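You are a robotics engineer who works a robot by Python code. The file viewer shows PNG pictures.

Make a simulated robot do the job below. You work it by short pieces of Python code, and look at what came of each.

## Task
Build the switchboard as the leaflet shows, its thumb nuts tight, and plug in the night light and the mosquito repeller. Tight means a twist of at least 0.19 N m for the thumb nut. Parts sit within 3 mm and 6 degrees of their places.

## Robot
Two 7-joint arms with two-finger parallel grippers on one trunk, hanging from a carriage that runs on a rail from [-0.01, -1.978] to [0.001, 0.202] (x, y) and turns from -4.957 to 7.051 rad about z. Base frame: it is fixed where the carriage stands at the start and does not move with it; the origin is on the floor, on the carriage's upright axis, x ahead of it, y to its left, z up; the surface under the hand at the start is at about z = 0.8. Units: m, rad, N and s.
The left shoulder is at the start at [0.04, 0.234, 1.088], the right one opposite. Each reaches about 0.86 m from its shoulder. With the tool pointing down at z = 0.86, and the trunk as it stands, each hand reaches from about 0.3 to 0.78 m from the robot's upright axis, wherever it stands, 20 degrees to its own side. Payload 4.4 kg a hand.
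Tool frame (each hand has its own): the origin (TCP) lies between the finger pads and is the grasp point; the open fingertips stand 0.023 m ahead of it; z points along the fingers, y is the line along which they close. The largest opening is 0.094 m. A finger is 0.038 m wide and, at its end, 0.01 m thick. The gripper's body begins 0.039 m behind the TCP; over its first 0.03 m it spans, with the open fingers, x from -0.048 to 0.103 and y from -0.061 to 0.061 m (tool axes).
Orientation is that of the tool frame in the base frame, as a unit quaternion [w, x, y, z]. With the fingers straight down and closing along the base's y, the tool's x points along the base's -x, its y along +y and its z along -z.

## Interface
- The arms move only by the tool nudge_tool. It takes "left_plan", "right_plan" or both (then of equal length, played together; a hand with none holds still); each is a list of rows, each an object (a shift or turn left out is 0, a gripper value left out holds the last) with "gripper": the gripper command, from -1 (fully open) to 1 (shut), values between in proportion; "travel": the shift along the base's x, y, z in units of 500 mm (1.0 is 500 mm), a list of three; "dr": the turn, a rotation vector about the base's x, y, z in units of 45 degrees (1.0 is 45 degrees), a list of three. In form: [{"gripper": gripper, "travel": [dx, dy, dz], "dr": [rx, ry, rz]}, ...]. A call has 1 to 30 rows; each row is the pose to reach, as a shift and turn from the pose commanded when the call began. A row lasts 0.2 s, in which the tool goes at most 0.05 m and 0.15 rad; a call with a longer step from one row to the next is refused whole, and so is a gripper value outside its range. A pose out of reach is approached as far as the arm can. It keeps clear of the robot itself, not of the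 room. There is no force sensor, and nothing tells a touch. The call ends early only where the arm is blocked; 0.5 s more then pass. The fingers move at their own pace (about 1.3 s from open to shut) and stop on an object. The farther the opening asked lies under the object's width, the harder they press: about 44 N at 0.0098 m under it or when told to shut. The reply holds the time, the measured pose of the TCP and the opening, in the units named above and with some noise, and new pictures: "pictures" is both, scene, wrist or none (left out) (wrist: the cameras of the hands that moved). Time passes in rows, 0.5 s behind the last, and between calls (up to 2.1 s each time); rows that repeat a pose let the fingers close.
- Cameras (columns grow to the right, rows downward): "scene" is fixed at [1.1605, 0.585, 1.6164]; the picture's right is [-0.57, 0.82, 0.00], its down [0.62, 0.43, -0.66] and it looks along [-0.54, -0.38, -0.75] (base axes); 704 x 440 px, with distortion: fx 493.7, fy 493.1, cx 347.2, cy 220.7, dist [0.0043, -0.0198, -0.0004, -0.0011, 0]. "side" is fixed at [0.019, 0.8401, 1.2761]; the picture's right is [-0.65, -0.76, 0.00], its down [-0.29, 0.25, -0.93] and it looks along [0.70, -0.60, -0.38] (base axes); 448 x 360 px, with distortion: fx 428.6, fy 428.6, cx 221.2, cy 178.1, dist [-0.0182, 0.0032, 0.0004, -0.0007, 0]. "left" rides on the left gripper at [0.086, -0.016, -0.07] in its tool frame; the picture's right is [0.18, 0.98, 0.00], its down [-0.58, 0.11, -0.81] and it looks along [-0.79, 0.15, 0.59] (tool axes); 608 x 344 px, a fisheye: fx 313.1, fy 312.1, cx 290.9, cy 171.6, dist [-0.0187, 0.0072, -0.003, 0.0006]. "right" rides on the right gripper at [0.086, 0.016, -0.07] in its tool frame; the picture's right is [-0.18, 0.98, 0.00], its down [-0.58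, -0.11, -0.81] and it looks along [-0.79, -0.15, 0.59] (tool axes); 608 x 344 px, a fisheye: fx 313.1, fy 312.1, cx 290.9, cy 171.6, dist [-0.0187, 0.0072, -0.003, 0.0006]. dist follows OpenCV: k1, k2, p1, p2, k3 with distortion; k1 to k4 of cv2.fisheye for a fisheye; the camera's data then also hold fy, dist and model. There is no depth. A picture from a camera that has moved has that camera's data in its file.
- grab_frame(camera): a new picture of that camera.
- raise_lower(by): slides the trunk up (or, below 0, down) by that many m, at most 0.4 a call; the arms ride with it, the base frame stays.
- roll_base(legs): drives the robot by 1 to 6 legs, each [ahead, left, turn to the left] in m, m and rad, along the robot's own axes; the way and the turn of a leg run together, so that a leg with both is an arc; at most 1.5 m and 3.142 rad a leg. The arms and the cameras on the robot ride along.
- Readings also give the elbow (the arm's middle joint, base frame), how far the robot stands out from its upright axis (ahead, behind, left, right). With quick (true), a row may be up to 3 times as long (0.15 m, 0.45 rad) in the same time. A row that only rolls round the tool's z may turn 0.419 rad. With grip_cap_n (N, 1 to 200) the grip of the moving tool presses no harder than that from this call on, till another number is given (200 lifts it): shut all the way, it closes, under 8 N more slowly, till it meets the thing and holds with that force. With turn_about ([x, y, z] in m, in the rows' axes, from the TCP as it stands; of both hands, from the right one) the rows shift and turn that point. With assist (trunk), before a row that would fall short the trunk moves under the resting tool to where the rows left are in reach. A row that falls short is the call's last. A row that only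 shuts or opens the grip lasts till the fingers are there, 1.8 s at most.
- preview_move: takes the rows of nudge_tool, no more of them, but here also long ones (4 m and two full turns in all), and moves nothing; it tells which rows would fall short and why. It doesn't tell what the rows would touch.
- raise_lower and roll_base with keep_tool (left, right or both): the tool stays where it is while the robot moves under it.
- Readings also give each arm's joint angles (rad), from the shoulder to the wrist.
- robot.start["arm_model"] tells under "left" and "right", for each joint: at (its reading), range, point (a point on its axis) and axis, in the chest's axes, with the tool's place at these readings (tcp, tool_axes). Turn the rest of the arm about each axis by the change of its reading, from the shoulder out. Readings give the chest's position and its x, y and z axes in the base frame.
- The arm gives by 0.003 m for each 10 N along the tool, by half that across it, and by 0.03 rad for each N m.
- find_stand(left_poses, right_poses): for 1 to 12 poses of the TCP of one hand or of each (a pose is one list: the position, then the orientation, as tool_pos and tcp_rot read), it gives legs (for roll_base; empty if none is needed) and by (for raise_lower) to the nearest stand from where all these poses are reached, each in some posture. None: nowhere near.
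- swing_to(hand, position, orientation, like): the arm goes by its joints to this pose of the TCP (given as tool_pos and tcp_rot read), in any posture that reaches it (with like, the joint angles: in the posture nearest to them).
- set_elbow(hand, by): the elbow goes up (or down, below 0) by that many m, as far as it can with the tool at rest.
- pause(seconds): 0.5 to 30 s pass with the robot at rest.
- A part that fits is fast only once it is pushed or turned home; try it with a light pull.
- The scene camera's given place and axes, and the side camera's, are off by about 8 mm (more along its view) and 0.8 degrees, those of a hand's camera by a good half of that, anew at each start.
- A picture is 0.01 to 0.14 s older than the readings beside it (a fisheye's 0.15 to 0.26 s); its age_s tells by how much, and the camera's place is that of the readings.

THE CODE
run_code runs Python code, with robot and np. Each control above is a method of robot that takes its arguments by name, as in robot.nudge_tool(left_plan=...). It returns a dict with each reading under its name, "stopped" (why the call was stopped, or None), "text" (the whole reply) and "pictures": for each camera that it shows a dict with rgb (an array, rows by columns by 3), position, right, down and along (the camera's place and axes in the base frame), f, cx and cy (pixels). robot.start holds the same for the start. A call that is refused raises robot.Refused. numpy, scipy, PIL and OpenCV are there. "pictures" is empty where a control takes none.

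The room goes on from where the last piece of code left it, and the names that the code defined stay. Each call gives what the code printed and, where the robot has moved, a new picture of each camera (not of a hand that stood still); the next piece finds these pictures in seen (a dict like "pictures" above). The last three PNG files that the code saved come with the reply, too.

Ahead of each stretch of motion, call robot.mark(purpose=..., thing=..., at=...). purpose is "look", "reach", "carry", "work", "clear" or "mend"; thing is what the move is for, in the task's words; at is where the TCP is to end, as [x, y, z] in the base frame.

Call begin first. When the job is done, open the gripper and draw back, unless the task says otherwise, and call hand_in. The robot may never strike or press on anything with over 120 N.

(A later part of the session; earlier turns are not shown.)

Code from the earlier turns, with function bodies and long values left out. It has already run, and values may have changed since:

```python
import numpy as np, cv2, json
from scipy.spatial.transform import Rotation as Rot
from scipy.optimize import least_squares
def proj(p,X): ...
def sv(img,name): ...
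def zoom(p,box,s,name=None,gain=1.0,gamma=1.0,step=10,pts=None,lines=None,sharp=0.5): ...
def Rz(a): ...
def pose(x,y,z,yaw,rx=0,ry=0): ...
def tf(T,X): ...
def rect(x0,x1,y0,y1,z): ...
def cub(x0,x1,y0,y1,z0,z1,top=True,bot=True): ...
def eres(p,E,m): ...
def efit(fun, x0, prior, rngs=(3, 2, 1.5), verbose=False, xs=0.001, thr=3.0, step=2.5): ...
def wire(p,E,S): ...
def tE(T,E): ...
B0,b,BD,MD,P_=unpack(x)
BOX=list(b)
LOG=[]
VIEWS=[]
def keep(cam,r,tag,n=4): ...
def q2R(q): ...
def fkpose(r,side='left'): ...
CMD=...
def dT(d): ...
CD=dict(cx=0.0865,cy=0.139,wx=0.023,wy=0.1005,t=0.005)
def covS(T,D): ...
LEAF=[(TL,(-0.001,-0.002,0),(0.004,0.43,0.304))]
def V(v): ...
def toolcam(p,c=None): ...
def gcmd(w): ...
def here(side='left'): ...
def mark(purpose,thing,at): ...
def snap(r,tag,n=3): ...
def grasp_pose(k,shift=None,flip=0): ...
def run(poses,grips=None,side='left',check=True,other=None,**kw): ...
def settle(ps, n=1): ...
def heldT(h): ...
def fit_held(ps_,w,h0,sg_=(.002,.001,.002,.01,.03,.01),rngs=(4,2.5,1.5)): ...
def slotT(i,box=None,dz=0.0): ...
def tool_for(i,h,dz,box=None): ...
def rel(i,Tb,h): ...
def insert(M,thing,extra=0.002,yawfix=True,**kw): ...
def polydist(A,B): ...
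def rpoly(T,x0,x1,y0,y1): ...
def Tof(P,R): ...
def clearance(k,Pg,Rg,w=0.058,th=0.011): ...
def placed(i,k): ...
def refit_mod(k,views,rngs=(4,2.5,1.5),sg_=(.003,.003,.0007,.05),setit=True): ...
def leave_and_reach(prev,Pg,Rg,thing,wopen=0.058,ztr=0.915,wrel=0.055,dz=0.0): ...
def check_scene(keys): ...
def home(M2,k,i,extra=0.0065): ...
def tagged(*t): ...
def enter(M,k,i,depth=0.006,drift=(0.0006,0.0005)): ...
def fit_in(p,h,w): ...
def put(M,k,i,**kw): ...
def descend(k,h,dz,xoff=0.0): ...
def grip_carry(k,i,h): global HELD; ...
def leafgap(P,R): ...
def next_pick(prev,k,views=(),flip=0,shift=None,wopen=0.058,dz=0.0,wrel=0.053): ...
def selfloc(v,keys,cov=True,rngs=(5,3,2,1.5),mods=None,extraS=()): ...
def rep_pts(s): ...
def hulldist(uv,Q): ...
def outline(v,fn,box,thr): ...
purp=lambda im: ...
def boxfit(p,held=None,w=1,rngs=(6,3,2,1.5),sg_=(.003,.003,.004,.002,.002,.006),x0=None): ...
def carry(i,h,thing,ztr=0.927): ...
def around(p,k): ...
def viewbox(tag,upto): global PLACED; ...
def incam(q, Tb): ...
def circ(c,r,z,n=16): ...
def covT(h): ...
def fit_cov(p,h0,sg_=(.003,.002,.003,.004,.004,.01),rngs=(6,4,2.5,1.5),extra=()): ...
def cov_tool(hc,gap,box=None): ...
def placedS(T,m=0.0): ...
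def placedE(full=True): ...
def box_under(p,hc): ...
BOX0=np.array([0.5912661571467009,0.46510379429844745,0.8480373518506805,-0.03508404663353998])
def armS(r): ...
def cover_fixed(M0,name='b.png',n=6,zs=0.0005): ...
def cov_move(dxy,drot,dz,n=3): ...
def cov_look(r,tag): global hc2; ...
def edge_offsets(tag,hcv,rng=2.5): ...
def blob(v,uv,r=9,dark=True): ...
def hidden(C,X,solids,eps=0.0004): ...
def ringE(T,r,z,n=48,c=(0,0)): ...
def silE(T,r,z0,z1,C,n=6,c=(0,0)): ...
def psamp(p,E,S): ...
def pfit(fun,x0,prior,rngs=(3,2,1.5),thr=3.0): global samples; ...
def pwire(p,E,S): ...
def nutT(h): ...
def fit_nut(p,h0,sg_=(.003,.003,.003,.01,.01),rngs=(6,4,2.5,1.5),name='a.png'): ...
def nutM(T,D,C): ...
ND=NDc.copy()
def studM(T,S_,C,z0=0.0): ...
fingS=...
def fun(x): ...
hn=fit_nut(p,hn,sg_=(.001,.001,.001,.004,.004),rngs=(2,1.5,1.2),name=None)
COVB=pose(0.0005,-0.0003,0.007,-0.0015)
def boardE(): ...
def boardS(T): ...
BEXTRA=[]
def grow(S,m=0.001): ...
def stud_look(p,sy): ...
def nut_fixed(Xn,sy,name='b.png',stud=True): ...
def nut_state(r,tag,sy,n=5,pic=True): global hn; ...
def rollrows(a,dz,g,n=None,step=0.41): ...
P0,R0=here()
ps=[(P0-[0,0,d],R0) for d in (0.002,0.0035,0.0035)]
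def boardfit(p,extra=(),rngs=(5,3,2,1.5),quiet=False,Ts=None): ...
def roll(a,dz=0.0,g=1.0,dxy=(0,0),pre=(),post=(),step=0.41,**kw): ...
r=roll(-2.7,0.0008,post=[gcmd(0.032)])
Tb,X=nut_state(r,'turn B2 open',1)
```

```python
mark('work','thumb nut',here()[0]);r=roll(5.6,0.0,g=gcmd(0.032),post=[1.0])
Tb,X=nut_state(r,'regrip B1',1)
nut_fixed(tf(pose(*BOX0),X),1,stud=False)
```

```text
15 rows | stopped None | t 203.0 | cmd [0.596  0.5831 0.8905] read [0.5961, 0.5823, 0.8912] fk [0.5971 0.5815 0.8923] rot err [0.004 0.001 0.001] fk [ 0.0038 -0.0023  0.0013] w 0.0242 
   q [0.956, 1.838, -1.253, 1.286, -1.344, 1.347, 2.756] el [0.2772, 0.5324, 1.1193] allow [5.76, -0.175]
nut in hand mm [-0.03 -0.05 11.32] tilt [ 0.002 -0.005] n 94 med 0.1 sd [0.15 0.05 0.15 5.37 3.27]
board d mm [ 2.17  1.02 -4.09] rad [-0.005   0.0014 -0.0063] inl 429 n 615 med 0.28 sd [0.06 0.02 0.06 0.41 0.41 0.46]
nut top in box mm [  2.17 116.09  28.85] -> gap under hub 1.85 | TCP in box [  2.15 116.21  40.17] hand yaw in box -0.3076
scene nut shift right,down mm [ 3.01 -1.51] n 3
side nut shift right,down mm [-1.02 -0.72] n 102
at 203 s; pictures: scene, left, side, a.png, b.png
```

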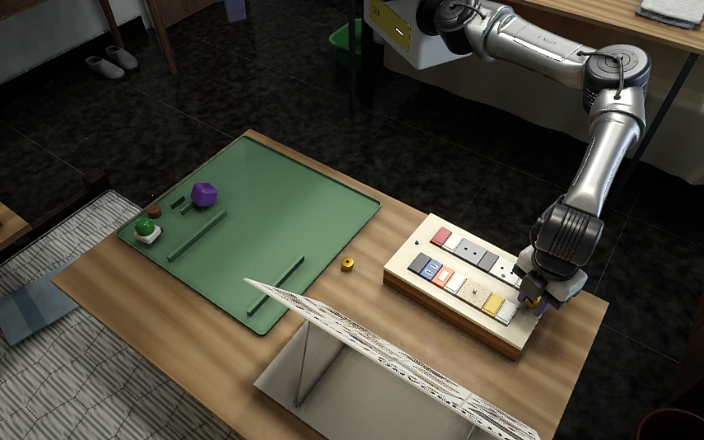

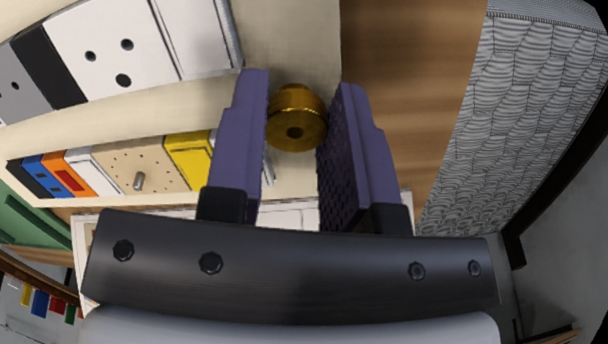

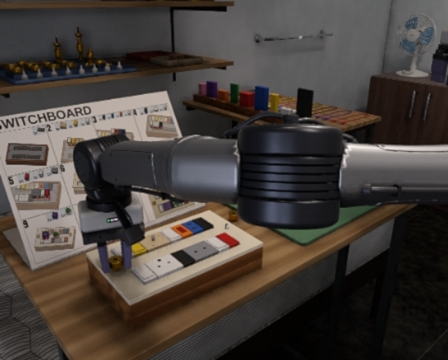

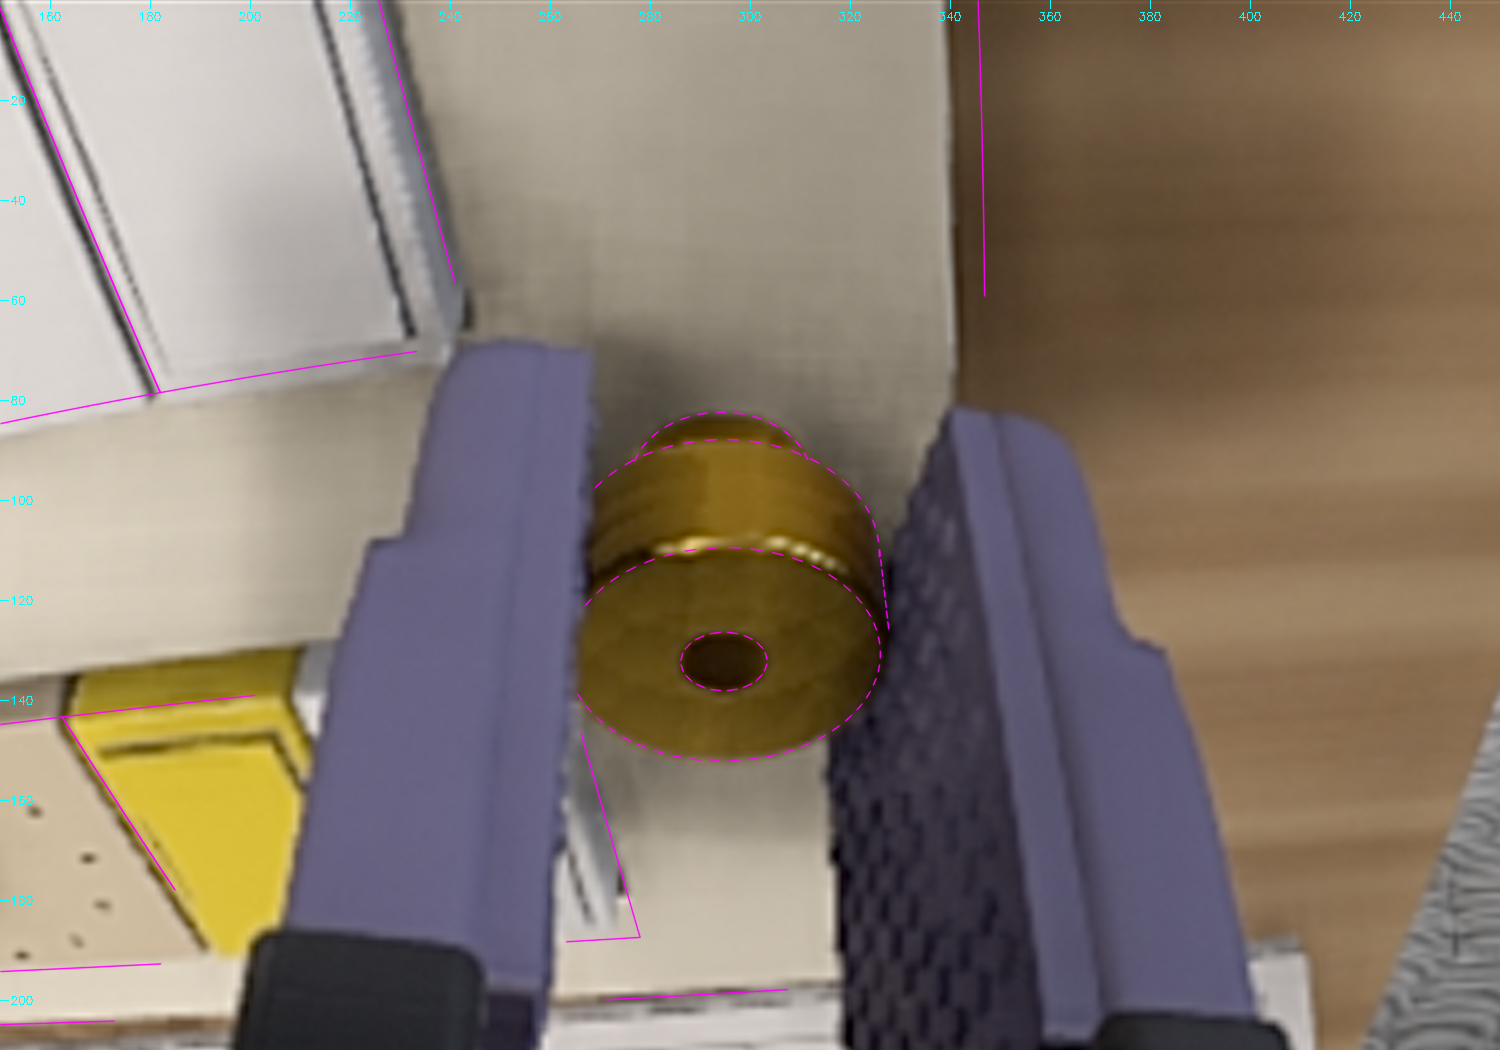

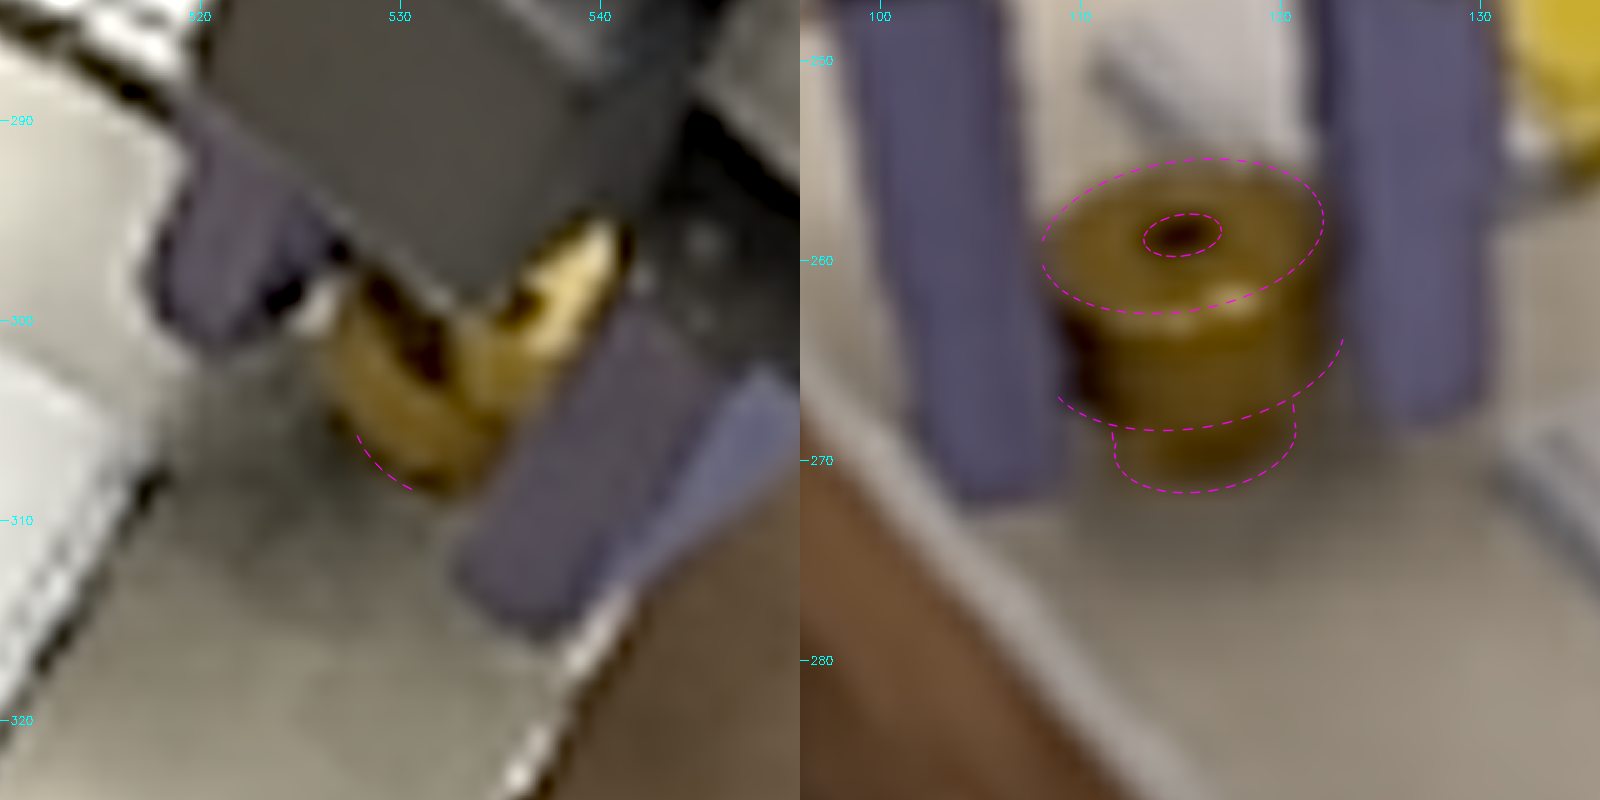

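```python
def nut_h(p,h,sy,z0s=(0.028,0.030,0.032,0.034),yaws=(0,),pic=None):
    # board pose from the nut: the nut's axis is the stud's; free: height, yaw, tilt, small shift
    tc=toolcam(p);Sn=grow(nutM(nutT(h),ND,tc['position'])[1]);Eb=boardE();Rc=p['cmd'][1];best=None
    def Tof_(x):
        Rb=Rot.from_rotvec(x[3:6]).as_matrix()@Rc.T@Rz(BOX[3]);T=np.eye(4);T[:3,:3]=Rb;T[:3,3]=h[:3]-Rb@np.array([x[0]-0.0003,x[1]+sy*0.1177,x[2]]);return T
    def fun(x):
        T=Tof_(x);return [(tc,tE(T,Eb),boardS(T)+fingS(np.eye(4),p['w'],0.002)+Sn+[(T@s[0],)+tuple(s[1:]) for s in BEXTRA])]
    for z0 in z0s:
      for yw in yaws:
        x0=np.array([0,0,z0,0,0,yw]);x,I=efit(fun,x0,lambda x:(x-x0)/np.array([.0001,.0001,.003,.001,.001,.01]),rngs=(3,2,1.5),step=3)
        sc=(np.abs(eres(tc,fun(x)[0][1],I['M'][0]))<0.5).sum()
        if best is None or sc>best[0]: best=(sc,x,I)
    sc,x,I=best;print(p['tag'],'nut top',round(x[2]*1000,2),'gap',round(x[2]*1000-27,2),'shift',(x[:2]*1000).round(2),'rot',x[3:].round(4),'inl',sc,'/',I['n'])
    if pic: zoom(p,(0,0,608,230),2.8,pic,gamma=0.7,step=50,lines=wire(*fun(x)[0]))
    return x
HN={}
for tag in('nut on B','nut on B2','turn B2 open','regrip B1'):
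    p=tagged(tag)[-1];HN[tag]=fit_nut(p,hn,sg_=(.002,.002,.002,.004,.004),rngs=(3,2,1.5,1.2),name=None);nut_h(p,HN[tag],1,z0s=(0.03,0.032,0.034,0.036),pic='a.png')
def side_h(v,sy,z0=0.032):
    C=V(v);Tb0=pose(*BOX0);X0=tf(Tb0,np.array([0,sy*0.1177,z0]));u=proj(C,X0)[0]
    for i in range(3): u=blob(v,u,2)
    x=least_squares(lambda x:proj(C,X0+C['right']*x[0]+[0,0,x[1]])[0]-u,[0,0],x_scale=1e-3).x
    return u.round(2),round(x[0]*1000,2),round((z0+x[1])*1000,2)
for v in tagged('nut side'): print(v['r']['clock'],side_h(v,1,0.033 if v['r']['clock']>193 else 0.052))
```

```text
nut in hand mm [ 0.34 -0.15 12.19] tilt [ 0.002 -0.005] n 94 med 0.11 sd [0.16 0.05 0.16 3.27 2.87]
nut on B nut top 35.16 gap 8.16 shift [-0.33  0.72] rot [-0.0031  0.0011 -0.0041] inl 417 / 568
nut in hand mm [ 0.41 -0.17 12.15] tilt [ 0.002 -0.005] n 95 med 0.1 sd [0.15 0.05 0.16 3.32 2.77]
nut on B2 nut top 31.95 gap 4.95 shift [-0.51  0.73] rot [-0.0041  0.0014 -0.005 ] inl 396 / 555
nut in hand mm [ 0.32 -0.08 12.26] tilt [ 0.004 -0.006] n 90 med 0.12 sd [0.14 0.06 0.15 3.43 2.51]
turn B2 open nut top 31.28 gap 4.28 shift [-0.65  0.26] rot [-0.0035 -0.0007 -0.0005] inl 323 / 382
nut in hand mm [-0.03 -0.06 11.31] tilt [ 0.002 -0.005] n 94 med 0.1 sd [0.15 0.05 0.15 3.24 2.54]
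regrip B1 nut top 30.9 gap 3.9 shift [-0.22 -0.58] rot [0.0038 0.003  0.0011] inl 432 / 559
192.6 (array([114.01, 248.09]), np.float64(-0.1), np.float64(51.98))
193.9 (array([114.75, 257.28]), np.float64(-0.56), np.float64(34.3))
194.6 (array([114.99, 258.5 ]), np.float64(-0.39), np.float64(31.94))
198.7 (array([118.5 , 257.69]), np.float64(5.57), np.float64(33.52))
203.0 (array([114.91, 258.76]), np.float64(-0.57), np.float64(31.43))
at 203 s; pictures: a.png
```

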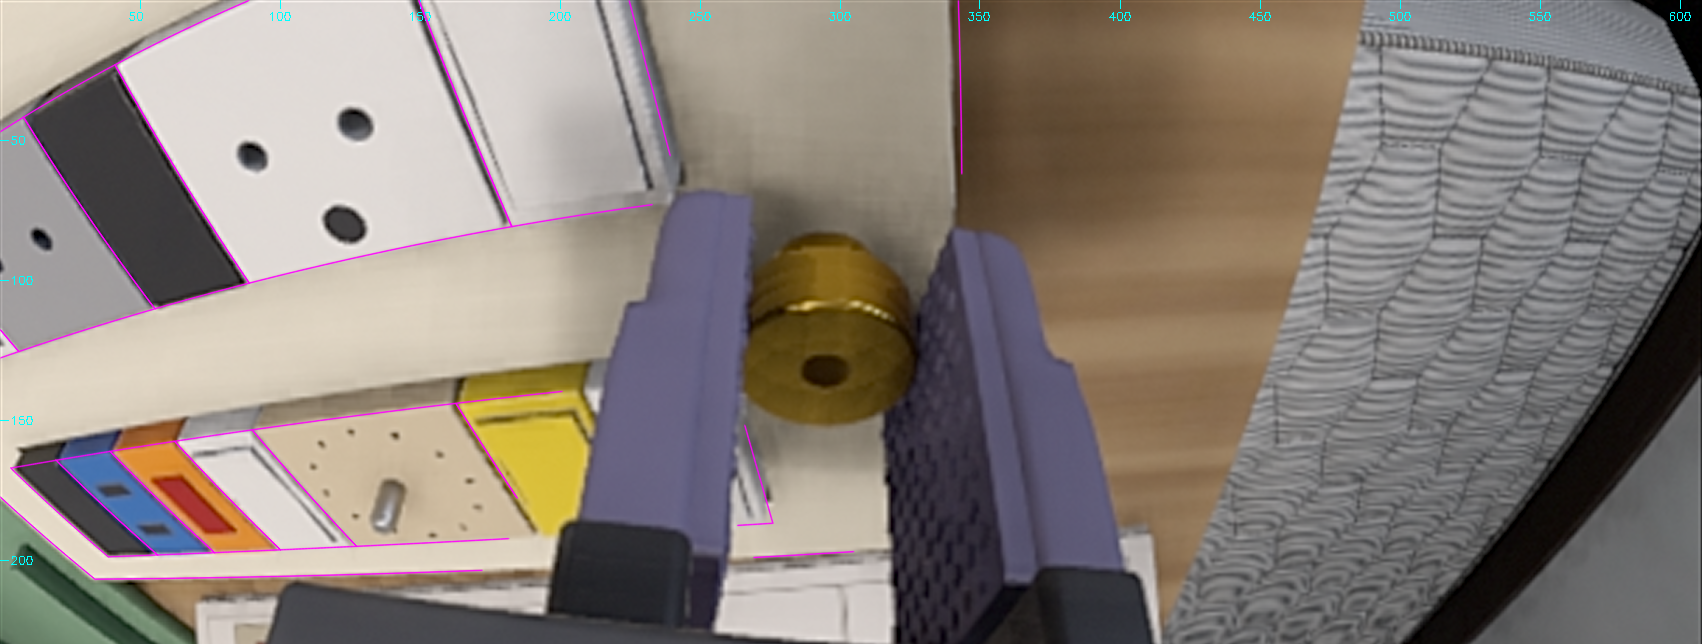

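```python
def cycle(a=5.6,dz=-0.0009,dzr=0.0,wo=0.032,back=None,**kw):
    P0,R0=here();n=int(np.ceil(a/0.41));back=back or a;m=int(np.ceil(back/0.41));rows=[]
    def row(ang,z,g): rows.append({'gripper':float(g),'travel':[0,0,float(z/0.5)],'dr':[0,0,float(ang/(np.pi/4))]})
    for i in range(n): row(-a*(i+1)/n,dz*(i+1)/n,1.0)
    row(-a,dz,gcmd(wo))
    for i in range(m): row(-a+back*(i+1)/m,dz+dzr*(i+1)/m,gcmd(wo))
    row(back-a,dz+dzr,1.0)
    t=robot.preview_move(left_plan=rows)['text']
    if not t.startswith('every row is in reach'): raise RuntimeError(t)
    mark('work','thumb nut',P0+[0,0,dz+dzr]);r=robot.nudge_tool(left_plan=rows,pictures='none',**kw);LOG.append(r);CMD['left']=[P0+[0,0,dz+dzr],Rz(back-a)@R0,1.0]
    Pf,Rf=fkpose(r);ef=Rot.from_matrix(Rf@CMD['left'][1].T).as_rotvec()
    print(len(rows),'rows | stopped',r['stopped'],'| t',r['clock'],'| cmd',CMD['left'][0].round(4),'read',r['left_tool_pos'],'fk',Pf.round(4),'rot err fk',ef.round(4),'w',r['left_width'],'\n   q',r['left_joint angles'],'el',r['left_elbow'],'allow',r["left joints allow a turn about the tool's z of"])
    return r
def nut_check(r,tag,sy,z0s=(0.027,0.029,0.031),side=True):
    global hn
    p=snap(r,tag,5);hn=fit_nut(p,hn,sg_=(.002,.002,.002,.004,.004),rngs=(3,2,1.5,1.2),name=None);x=nut_h(p,hn,sy,z0s=z0s,pic='a.png')
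    if side: v=keep('side',r,'nut side',10);print('side',side_h(v,sy,x[2]))
    return x
r=cycle(dz=-0.0009,dzr=0.001);x=nut_check(r,'regrip B2',1)
```

```text
30 rows | stopped None | t 210.1 | cmd [0.596  0.5831 0.8906] read [0.596, 0.5823, 0.8914] fk [0.595  0.5838 0.8919] rot err fk [ 0.0036 -0.0015  0.0041] w 0.0239 
   q [0.916, 1.845, -1.225, 1.286, -1.328, 1.342, 2.754] el [0.2802, 0.5332, 1.1203] allow [5.76, -0.175]
nut in hand mm [-0.05 -0.28 12.34] tilt [ 0.003 -0.004] n 96 med 0.11 sd [0.15 0.06 0.16 3.28 2.71]
regrip B2 nut top 30.06 gap 3.06 shift [-0.27 -0.61] rot [0.0036 0.0039 0.0015] inl 411 / 558
side (array([114.99, 259.35]), np.float64(-0.54), np.float64(30.27))
at 210 s; pictures: scene, side, a.png
```

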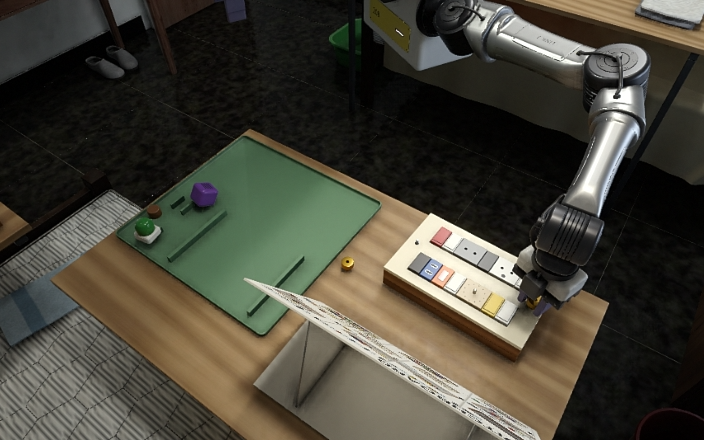

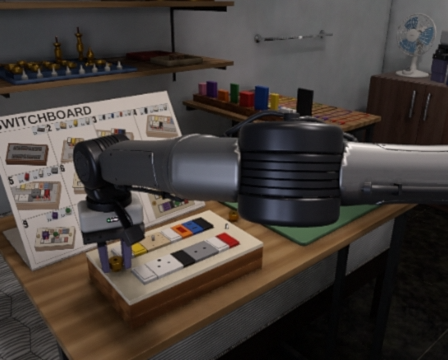

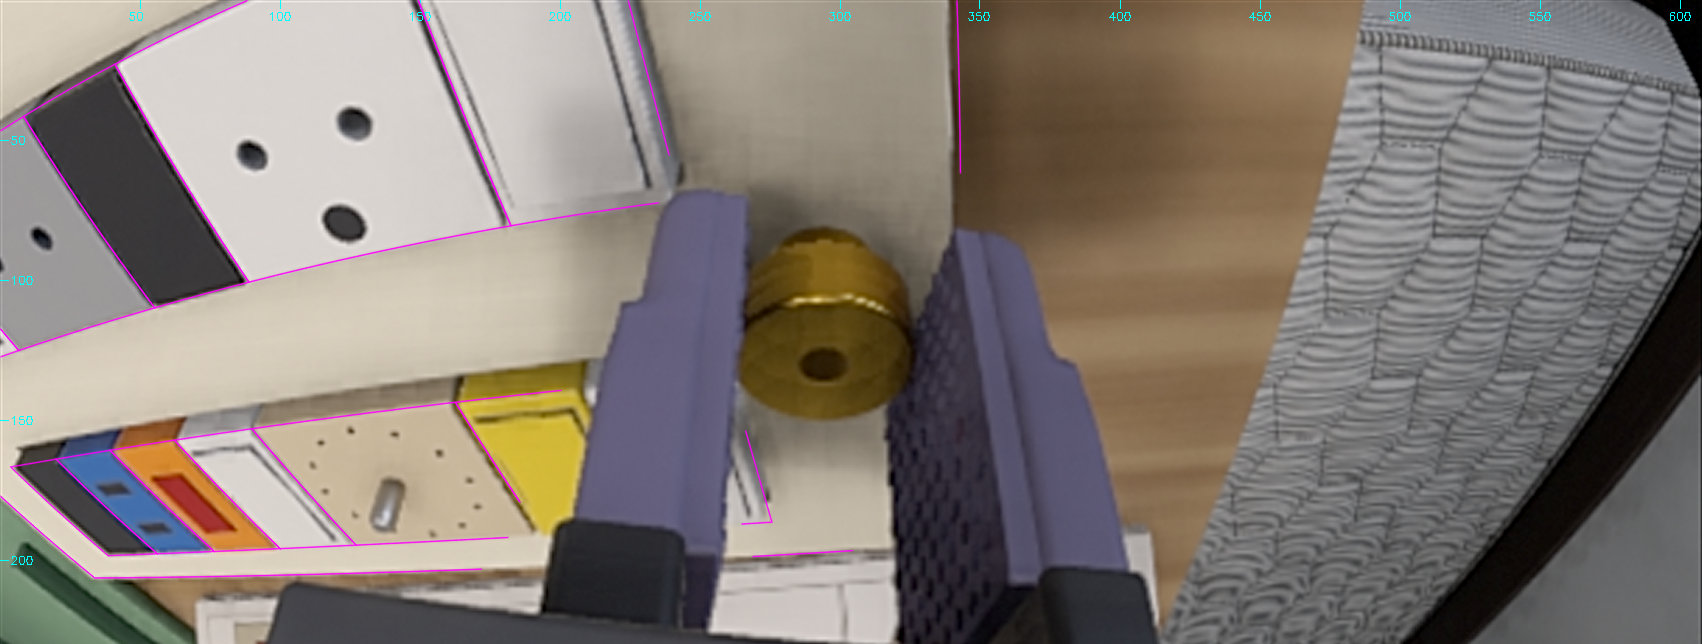

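```python
r=cycle(dz=-0.0009);x=nut_check(r,'regrip B3',1)
if x[2]>0.0287:
    r=cycle(dz=-0.0009);x=nut_check(r,'regrip B4',1)
```

```text
30 rows | stopped None | t 218.2 | cmd [0.596  0.5831 0.8897] read [0.5965, 0.5822, 0.8908] fk [0.5957 0.5833 0.8911] rot err fk [ 0.0021 -0.0018  0.0033] w 0.0239 
   q [0.948, 1.84, -1.243, 1.285, -1.34, 1.351, 2.756] el [0.2784, 0.5352, 1.116] allow [5.76, -0.175]
nut in hand mm [ 0.44 -0.11 12.64] tilt [ 0.002 -0.004] n 95 med 0.1 sd [0.15 0.05 0.15 3.31 2.68]
regrip B3 nut top 29.27 gap 2.27 shift [-0.3  -0.59] rot [0.0017 0.0044 0.0036] inl 428 / 560
side (array([115.09, 259.75]), np.float64(-0.44), np.float64(29.5))
30 rows | stopped None | t 226.1 | cmd [0.596  0.5831 0.8888] read [0.596, 0.5827, 0.8892] fk [0.5965 0.5832 0.8903] rot err fk [ 0.0012 -0.0033 -0.0006] w 0.024 
   q [0.899, 1.847, -1.216, 1.286, -1.318, 1.335, 2.747] el [0.2794, 0.5334, 1.1197] allow [5.76, -0.175]
nut in hand mm [-0.15 -0.08 12.61] tilt [ 0.002 -0.003] n 95 med 0.09 sd [0.15 0.05 0.15 3.26 2.59]
regrip B4 nut top 28.4 gap 1.4 shift [-0.34 -0.54] rot [ 0.0018  0.0046 -0.0006] inl 408 / 557
side (array([115.08, 260.32]), np.float64(-0.57), np.float64(28.38))
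at 226 s; pictures: scene, side, a.png
```

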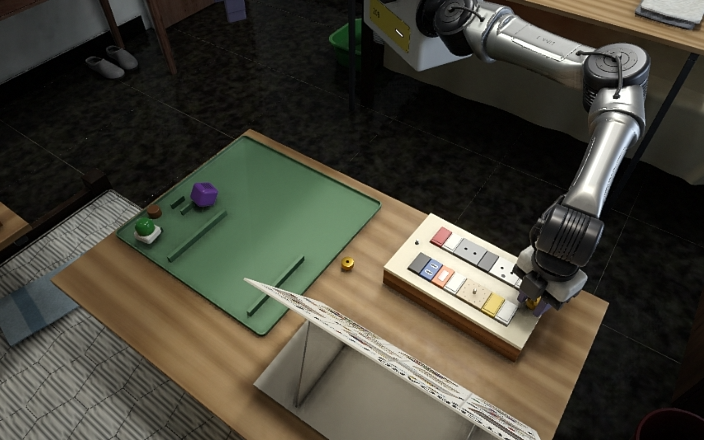

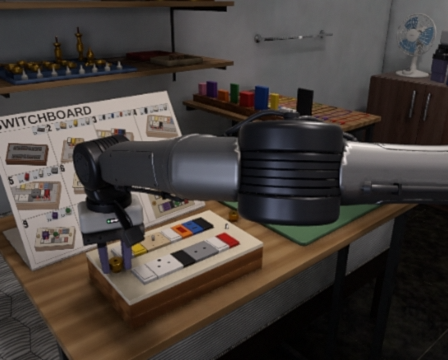

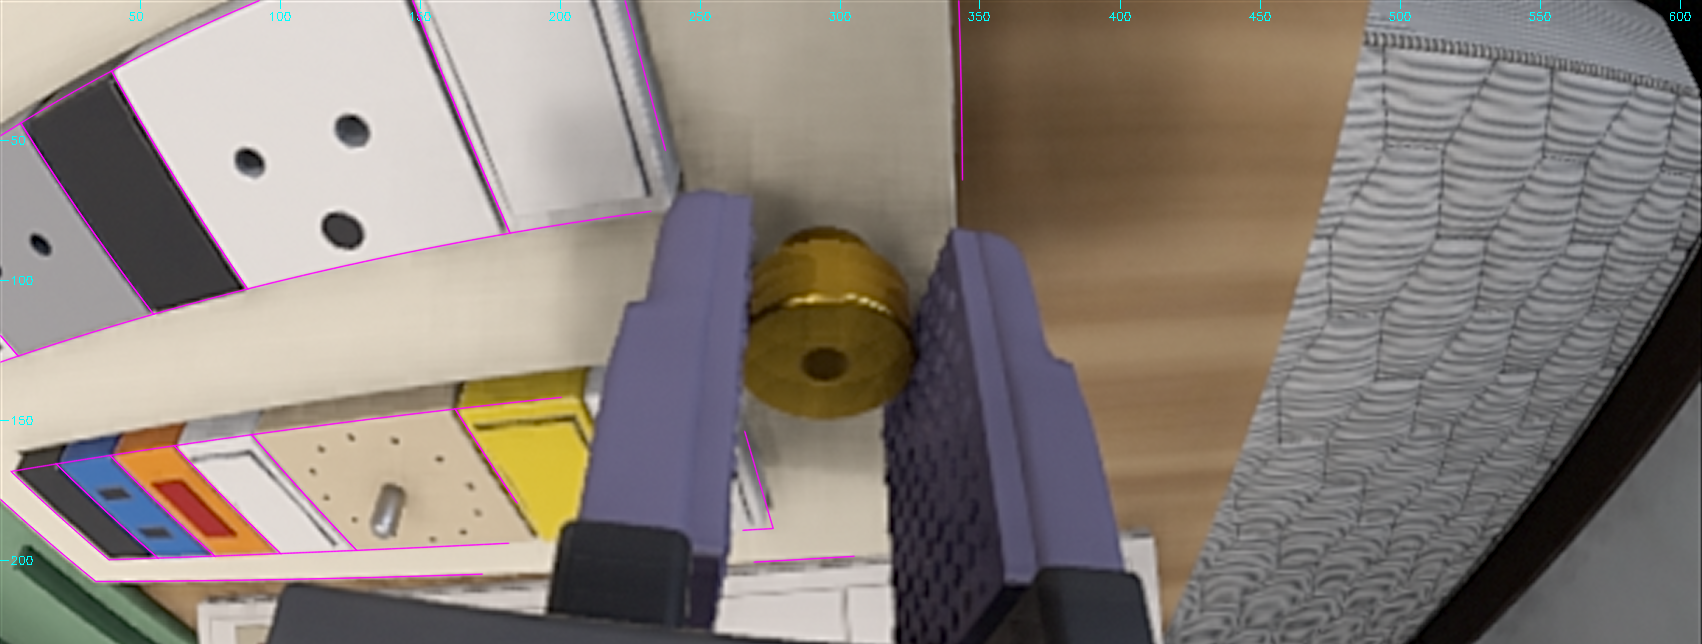

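```python
def box_now(tag='boxchk',n=4,quiet=False):
    # box and cover pose in the scene camera, against BOX0
    v=keep('scene',LOG[-1],tag,n);C=V(v);SA=armS(LOG[-1])+LEAF
    E0=np.concatenate([tE(COVB,rect(-CD['cx'],CD['cx'],-CD['cy'],CD['cy'],0)),np.array(cub(-BD['ox'],BD['ox'],-BD['oy'],BD['oy'],-BD['h'],0,top=False),float)])
    def fun(x):
        T=pose(*BOX0)@pose(x[0],x[1],0,x[2]);return [(C,tE(T,E0),boardS(T)+SA)]
    x,I=efit(fun,np.zeros(3),lambda x:x/np.array([.01,.01,.1]),rngs=(4,2,1.5),step=2)
    if not quiet: print('box shift mm',(x[:2]*1000).round(2),'yaw',x[2].round(4),'n',I['n'],'med',round(I['med'],2))
    VIEWS.pop();return x
box_now()
r=cycle(dz=-0.0008,grip_cap_n=9);x=nut_check(r,'regrip B5',1);box_now()
```

```text
box shift mm [-0.68 -0.02] yaw 0.0002 n 242 med 0.11
30 rows | stopped None | t 234.0 | cmd [0.596  0.5831 0.888 ] read [0.5955, 0.5838, 0.8876] fk [0.5953 0.5837 0.8883] rot err fk [ 0.0018  0.0009 -0.001 ] w 0.0236 
   q [0.935, 1.841, -1.244, 1.285, -1.332, 1.342, 2.749] el [0.2837, 0.5332, 1.118] allow [5.76, -0.175]
nut in hand mm [-0.37 -0.01 11.76] tilt [ 0.001 -0.004] n 95 med 0.12 sd [0.15 0.06 0.16 3.29 2.6 ]
regrip B5 nut top 27.74 gap 0.74 shift [-0.14 -0.57] rot [ 0.0023  0.0044 -0.0016] inl 419 / 553
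side (array([115.12, 260.65]), np.float64(-0.56), np.float64(27.74))
box shift mm [-0.81  0.03] yaw 0.0009 n 239 med 0.11
at 234 s; pictures: scene, side, a.png
```

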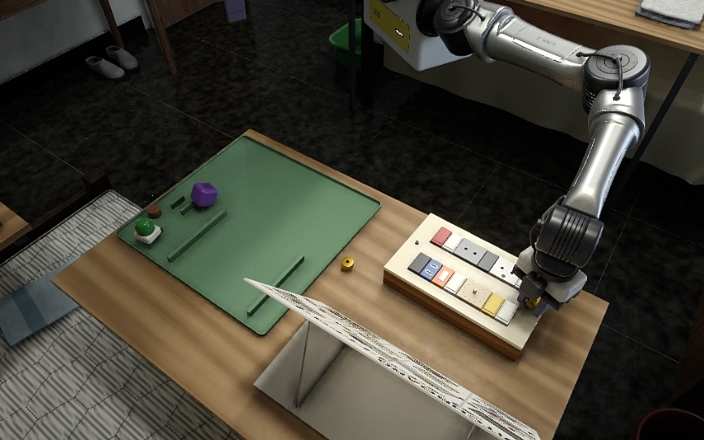

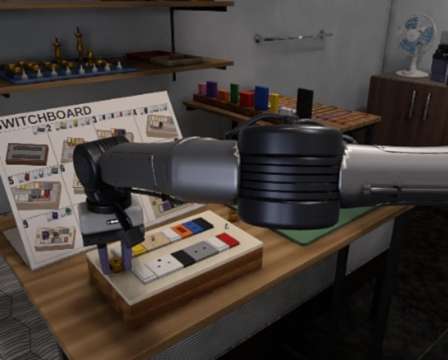

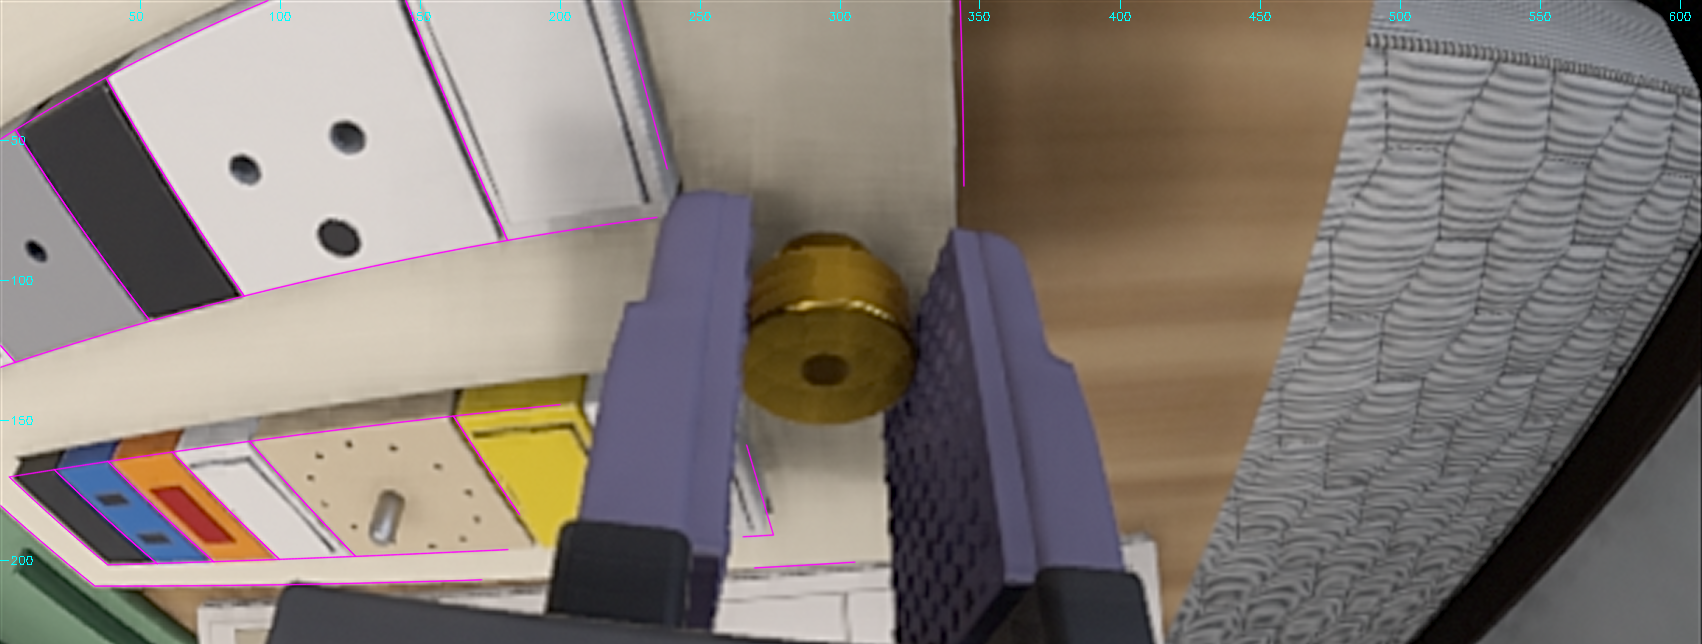

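```python
mark('work','thumb nut',here()[0]);r=roll(-3.1,0.0,post=[1.0,1.0])
p=snap(r,'half B6',5);hn=fit_nut(p,hn,sg_=(.002,.002,.002,.004,.004),rngs=(3,2,1.5,1.2),name=None);x=nut_h(p,hn,1,z0s=(0.026,0.028),yaws=(0,-0.015,0.015),pic='a.png')
v=keep('side',r,'nut side',12);print('side',side_h(v,1,0.0275));box_now()
vs=tagged('nut side');sv(np.hstack([zoom(w,(100,248,132,280),14,gamma=0.7,step=10) for w in (vs[-4],vs[-3],vs[-2],vs[-1])]),'b.png')
```

```text
10 rows | stopped None | t 236.1 | cmd [0.596  0.5831 0.888 ] read [0.5969, 0.5823, 0.8893] fk [0.5977 0.5836 0.8891] rot err [-0.    -0.002 -0.   ] fk [ 0.0006  0.     -0.003 ] w 0.0247 
   q [1.086, 1.827, -1.335, 1.283, -1.388, 1.381, -0.344] el [0.2806, 0.5358, 1.1055] allow [2.618, -3.316]
nut in hand mm [ 0.66 -0.11 11.86] tilt [-0.001 -0.008] n 97 med 0.12 sd [0.15 0.04 0.15 3.17 3.01]
half B6 nut top 28.27 gap 1.27 shift [ 0.63 -0.49] rot [-0.0006 -0.0069  0.0294] inl 469 / 630
side (array([115.11, 260.68]), np.float64(-0.58), np.float64(27.69))
box shift mm [-0.91  0.11] yaw 0.0013 n 237 med 0.11
at 236 s; pictures: scene, left, side, a.png, b.png
```

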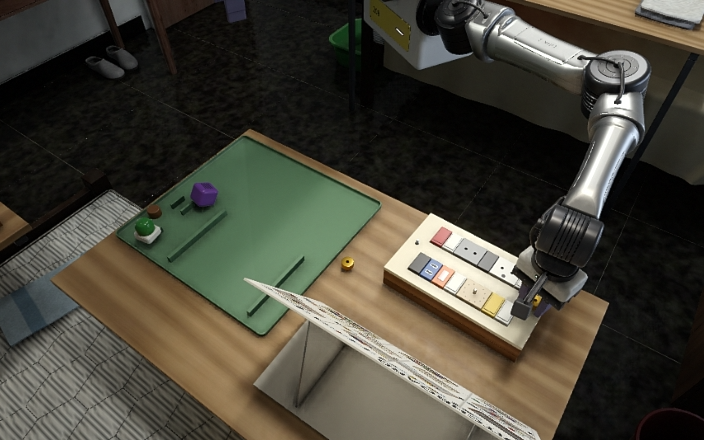

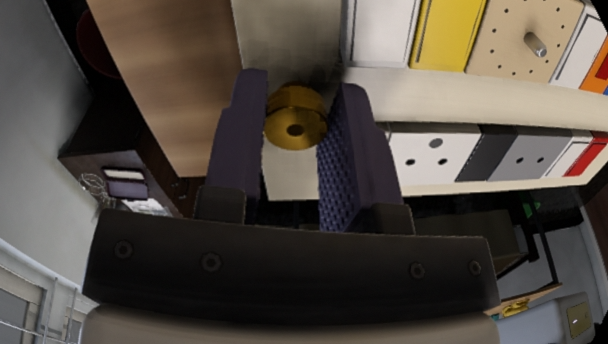

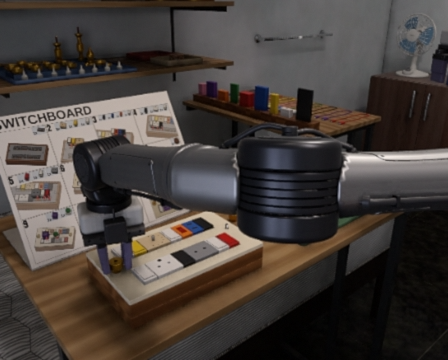

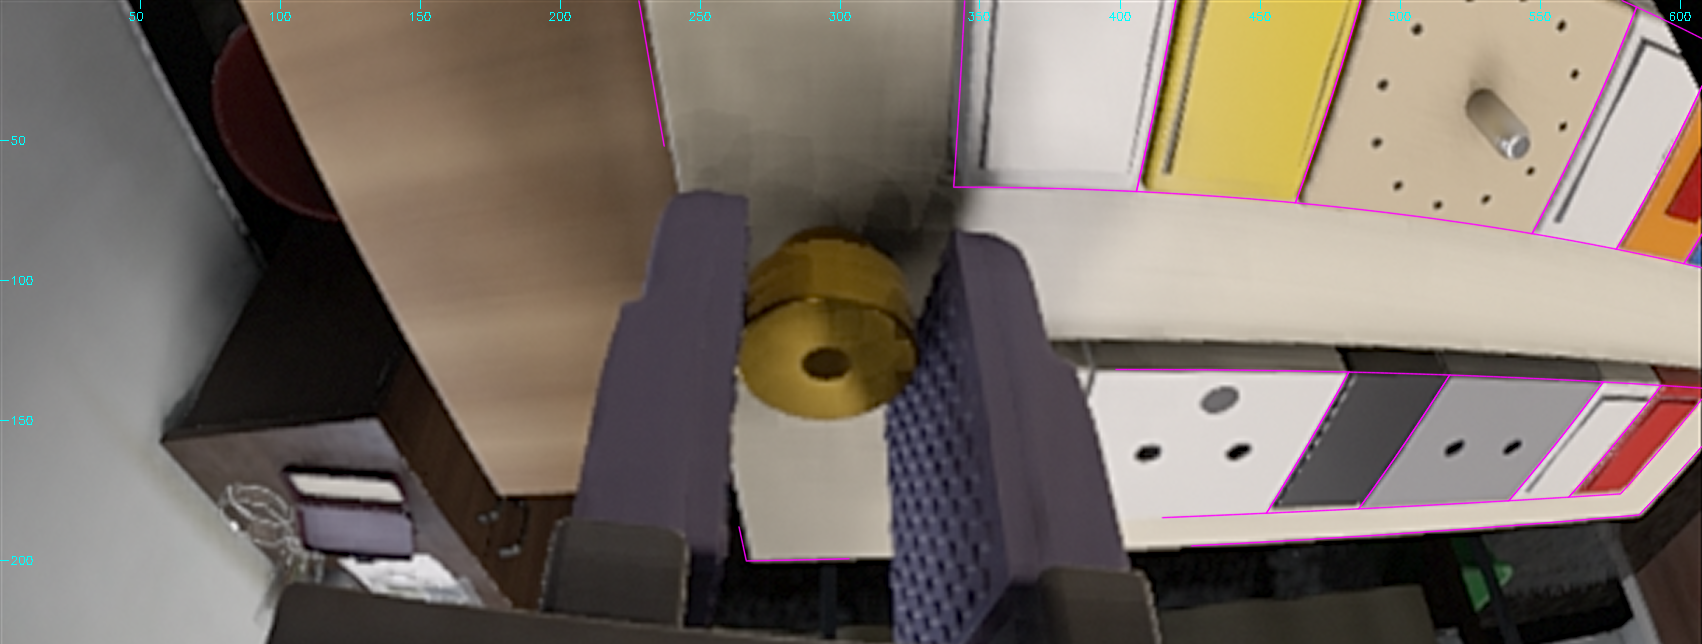

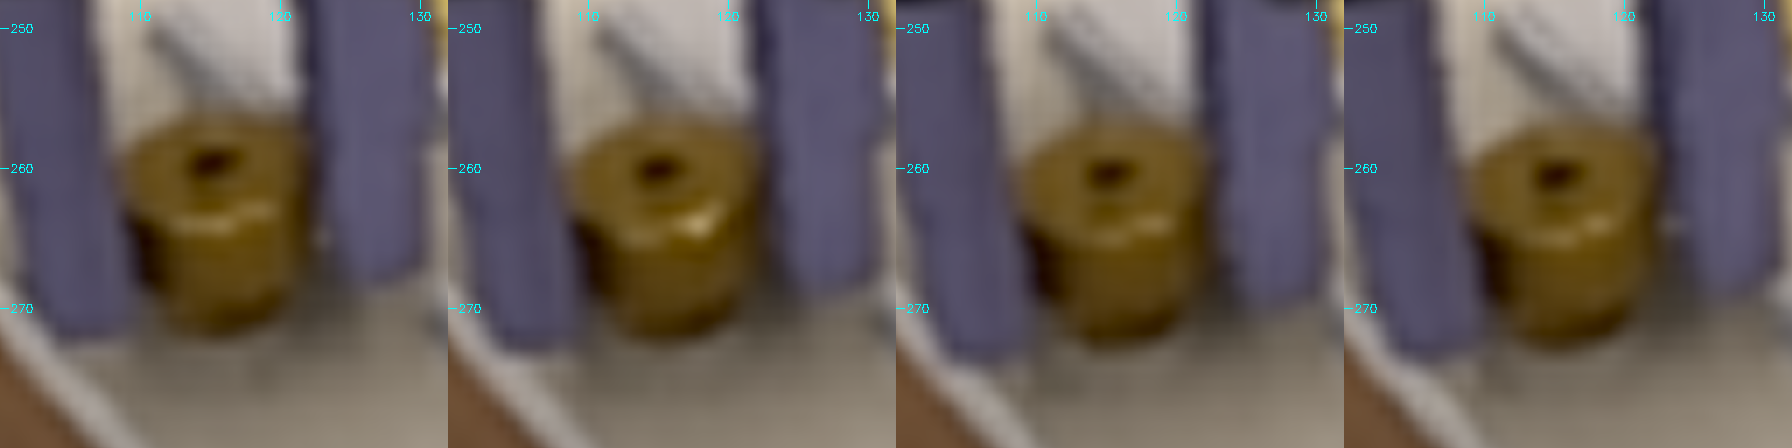

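```python
def twist_step(a,tag,sy,**kw):
    r=roll(-a,0.0,post=[1.0,1.0],**kw);b=box_now(n=6);return r,b
mark('work','thumb nut',here()[0])
r,b=twist_step(0.08,'t',1,pre=[1.0],grip_cap_n=28)
p=snap(r,'tight B1',5);x=nut_h(p,hn,1,z0s=(0.028,),yaws=(0,0.015))
if abs(b[2])<0.005:
    r,b=twist_step(0.12,'t',1)
    p=snap(r,'tight B2',5);x=nut_h(p,hn,1,z0s=(0.028,),yaws=(0,0.015),pic='a.png')
```

```text
4 rows | stopped None | t 237.0 | cmd [0.596  0.5831 0.888 ] read [0.5969, 0.5823, 0.8893] fk [0.5978 0.5835 0.8893] rot err [ 0.    -0.     0.005] fk [ 0.001  -0.0001  0.0058] w 0.0237 
   q [1.084, 1.827, -1.333, 1.283, -1.388, 1.381, -0.415] el [0.2806, 0.5358, 1.1055] allow [2.443, -3.316]
box shift mm [-0.91  0.1 ] yaw 0.0012 n 237 med 0.11
tight B1 nut top 27.9 gap 0.9 shift [0.31 0.17] rot [ 0.0028 -0.0045  0.0201] inl 440 / 613
3 rows | stopped None | t 238.1 | cmd [0.596  0.5831 0.888 ] read [0.597, 0.5823, 0.8893] fk [0.5975 0.5837 0.8889] rot err [ 0.002 -0.    -0.   ] fk [ 0.0019  0.0016 -0.0002] w 0.0235 
   q [1.082, 1.827, -1.333, 1.283, -1.388, 1.381, -0.541] el [0.2806, 0.5358, 1.1055] allow [2.443, -3.491]
box shift mm [-0.94  0.06] yaw 0.0015 n 233 med 0.09
tight B2 nut top 27.96 gap 0.96 shift [0.53 0.07] rot [ 0.0015 -0.0053  0.0084] inl 394 / 553
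at 238 s; pictures: scene, left, side, a.png
```

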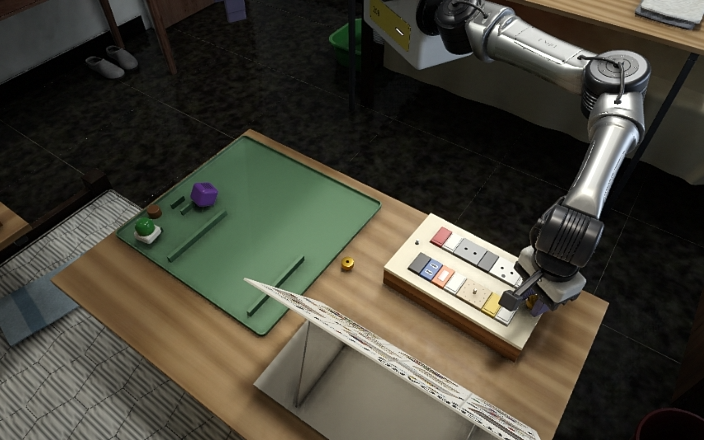

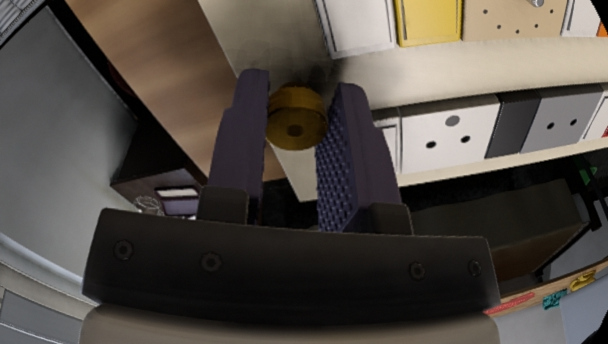

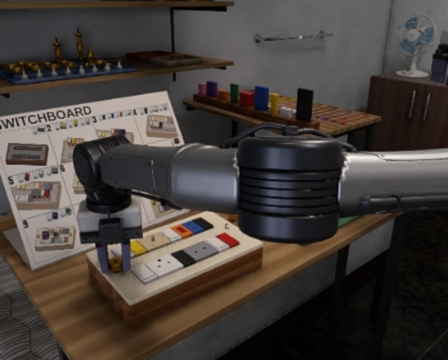

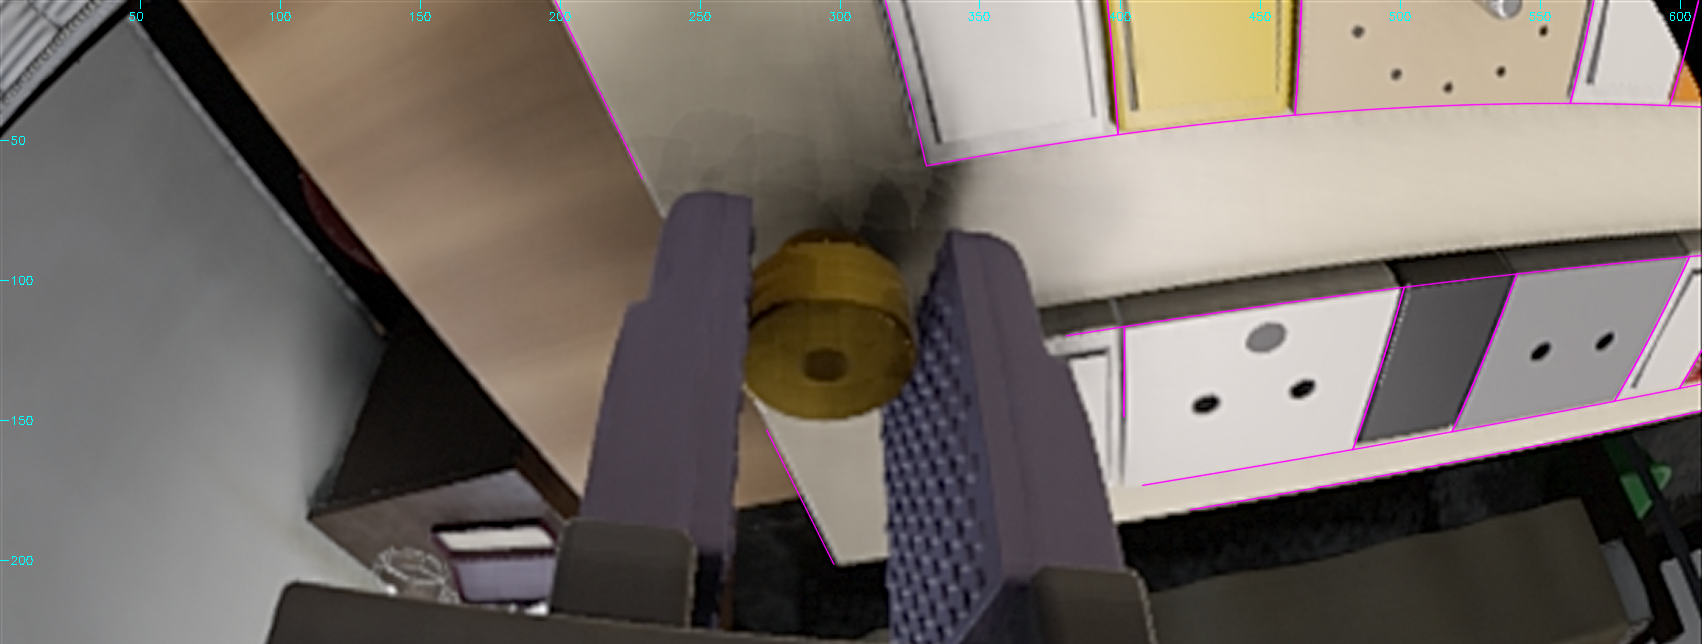

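```python
for a in(0.25,0.4):
    r,b=twist_step(a,'t',1)
    if abs(b[2])>0.005: break
p=snap(r,'tight B3',5);hn=fit_nut(p,hn,sg_=(.002,.002,.002,.004,.004),rngs=(3,2,1.5,1.2),name=None);x=nut_h(p,hn,1,z0s=(0.028,),yaws=(0,0.015,0.03),pic='a.png')
vs=tagged('half B6','tight B1','tight B2','tight B3');sv(np.hstack([zoom(w,(255,70,335,160),5,gamma=0.5,step=0,gain=1.3) for w in vs]),'b.png')
```

```text
3 rows | stopped None | t 238.8 | cmd [0.596  0.5831 0.888 ] read [0.597, 0.5822, 0.8893] fk [0.598  0.5829 0.8892] rot err [0.001 0.002 0.008] fk [-0.0013 -0.0008  0.0072] w 0.0234 
   q [1.079, 1.827, -1.33, 1.283, -1.384, 1.379, -0.784] el [0.2806, 0.5358, 1.1055] allow [2.094, -3.84]
box shift mm [-0.94  0.03] yaw 0.0015 n 231 med 0.09
3 rows | stopped None | t 239.5 | cmd [0.596  0.5831 0.888 ] read [0.5968, 0.5824, 0.8893] fk [0.5963 0.5838 0.8903] rot err [-0.    -0.     0.007] fk [-0.0005 -0.0013  0.0067] w 0.0234 
   q [1.131, 1.824, -1.363, 1.283, -1.403, 1.391, -1.182] el [0.2788, 0.5387, 1.1038] allow [1.745, -4.189]
box shift mm [-0.89  0.1 ] yaw 0.001 n 233 med 0.11
nut in hand mm [ 0.92 -0.37 11.22] tilt [-0.002 -0.008] n 87 med 0.24 sd [0.16 0.05 0.17 3.17 3.09]
tight B3 nut top 27.76 gap 0.76 shift [0.21 0.07] rot [ 0.0028 -0.0001  0.0427] inl 246 / 338
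at 240 s; pictures: scene, left, side, a.png, b.png
```

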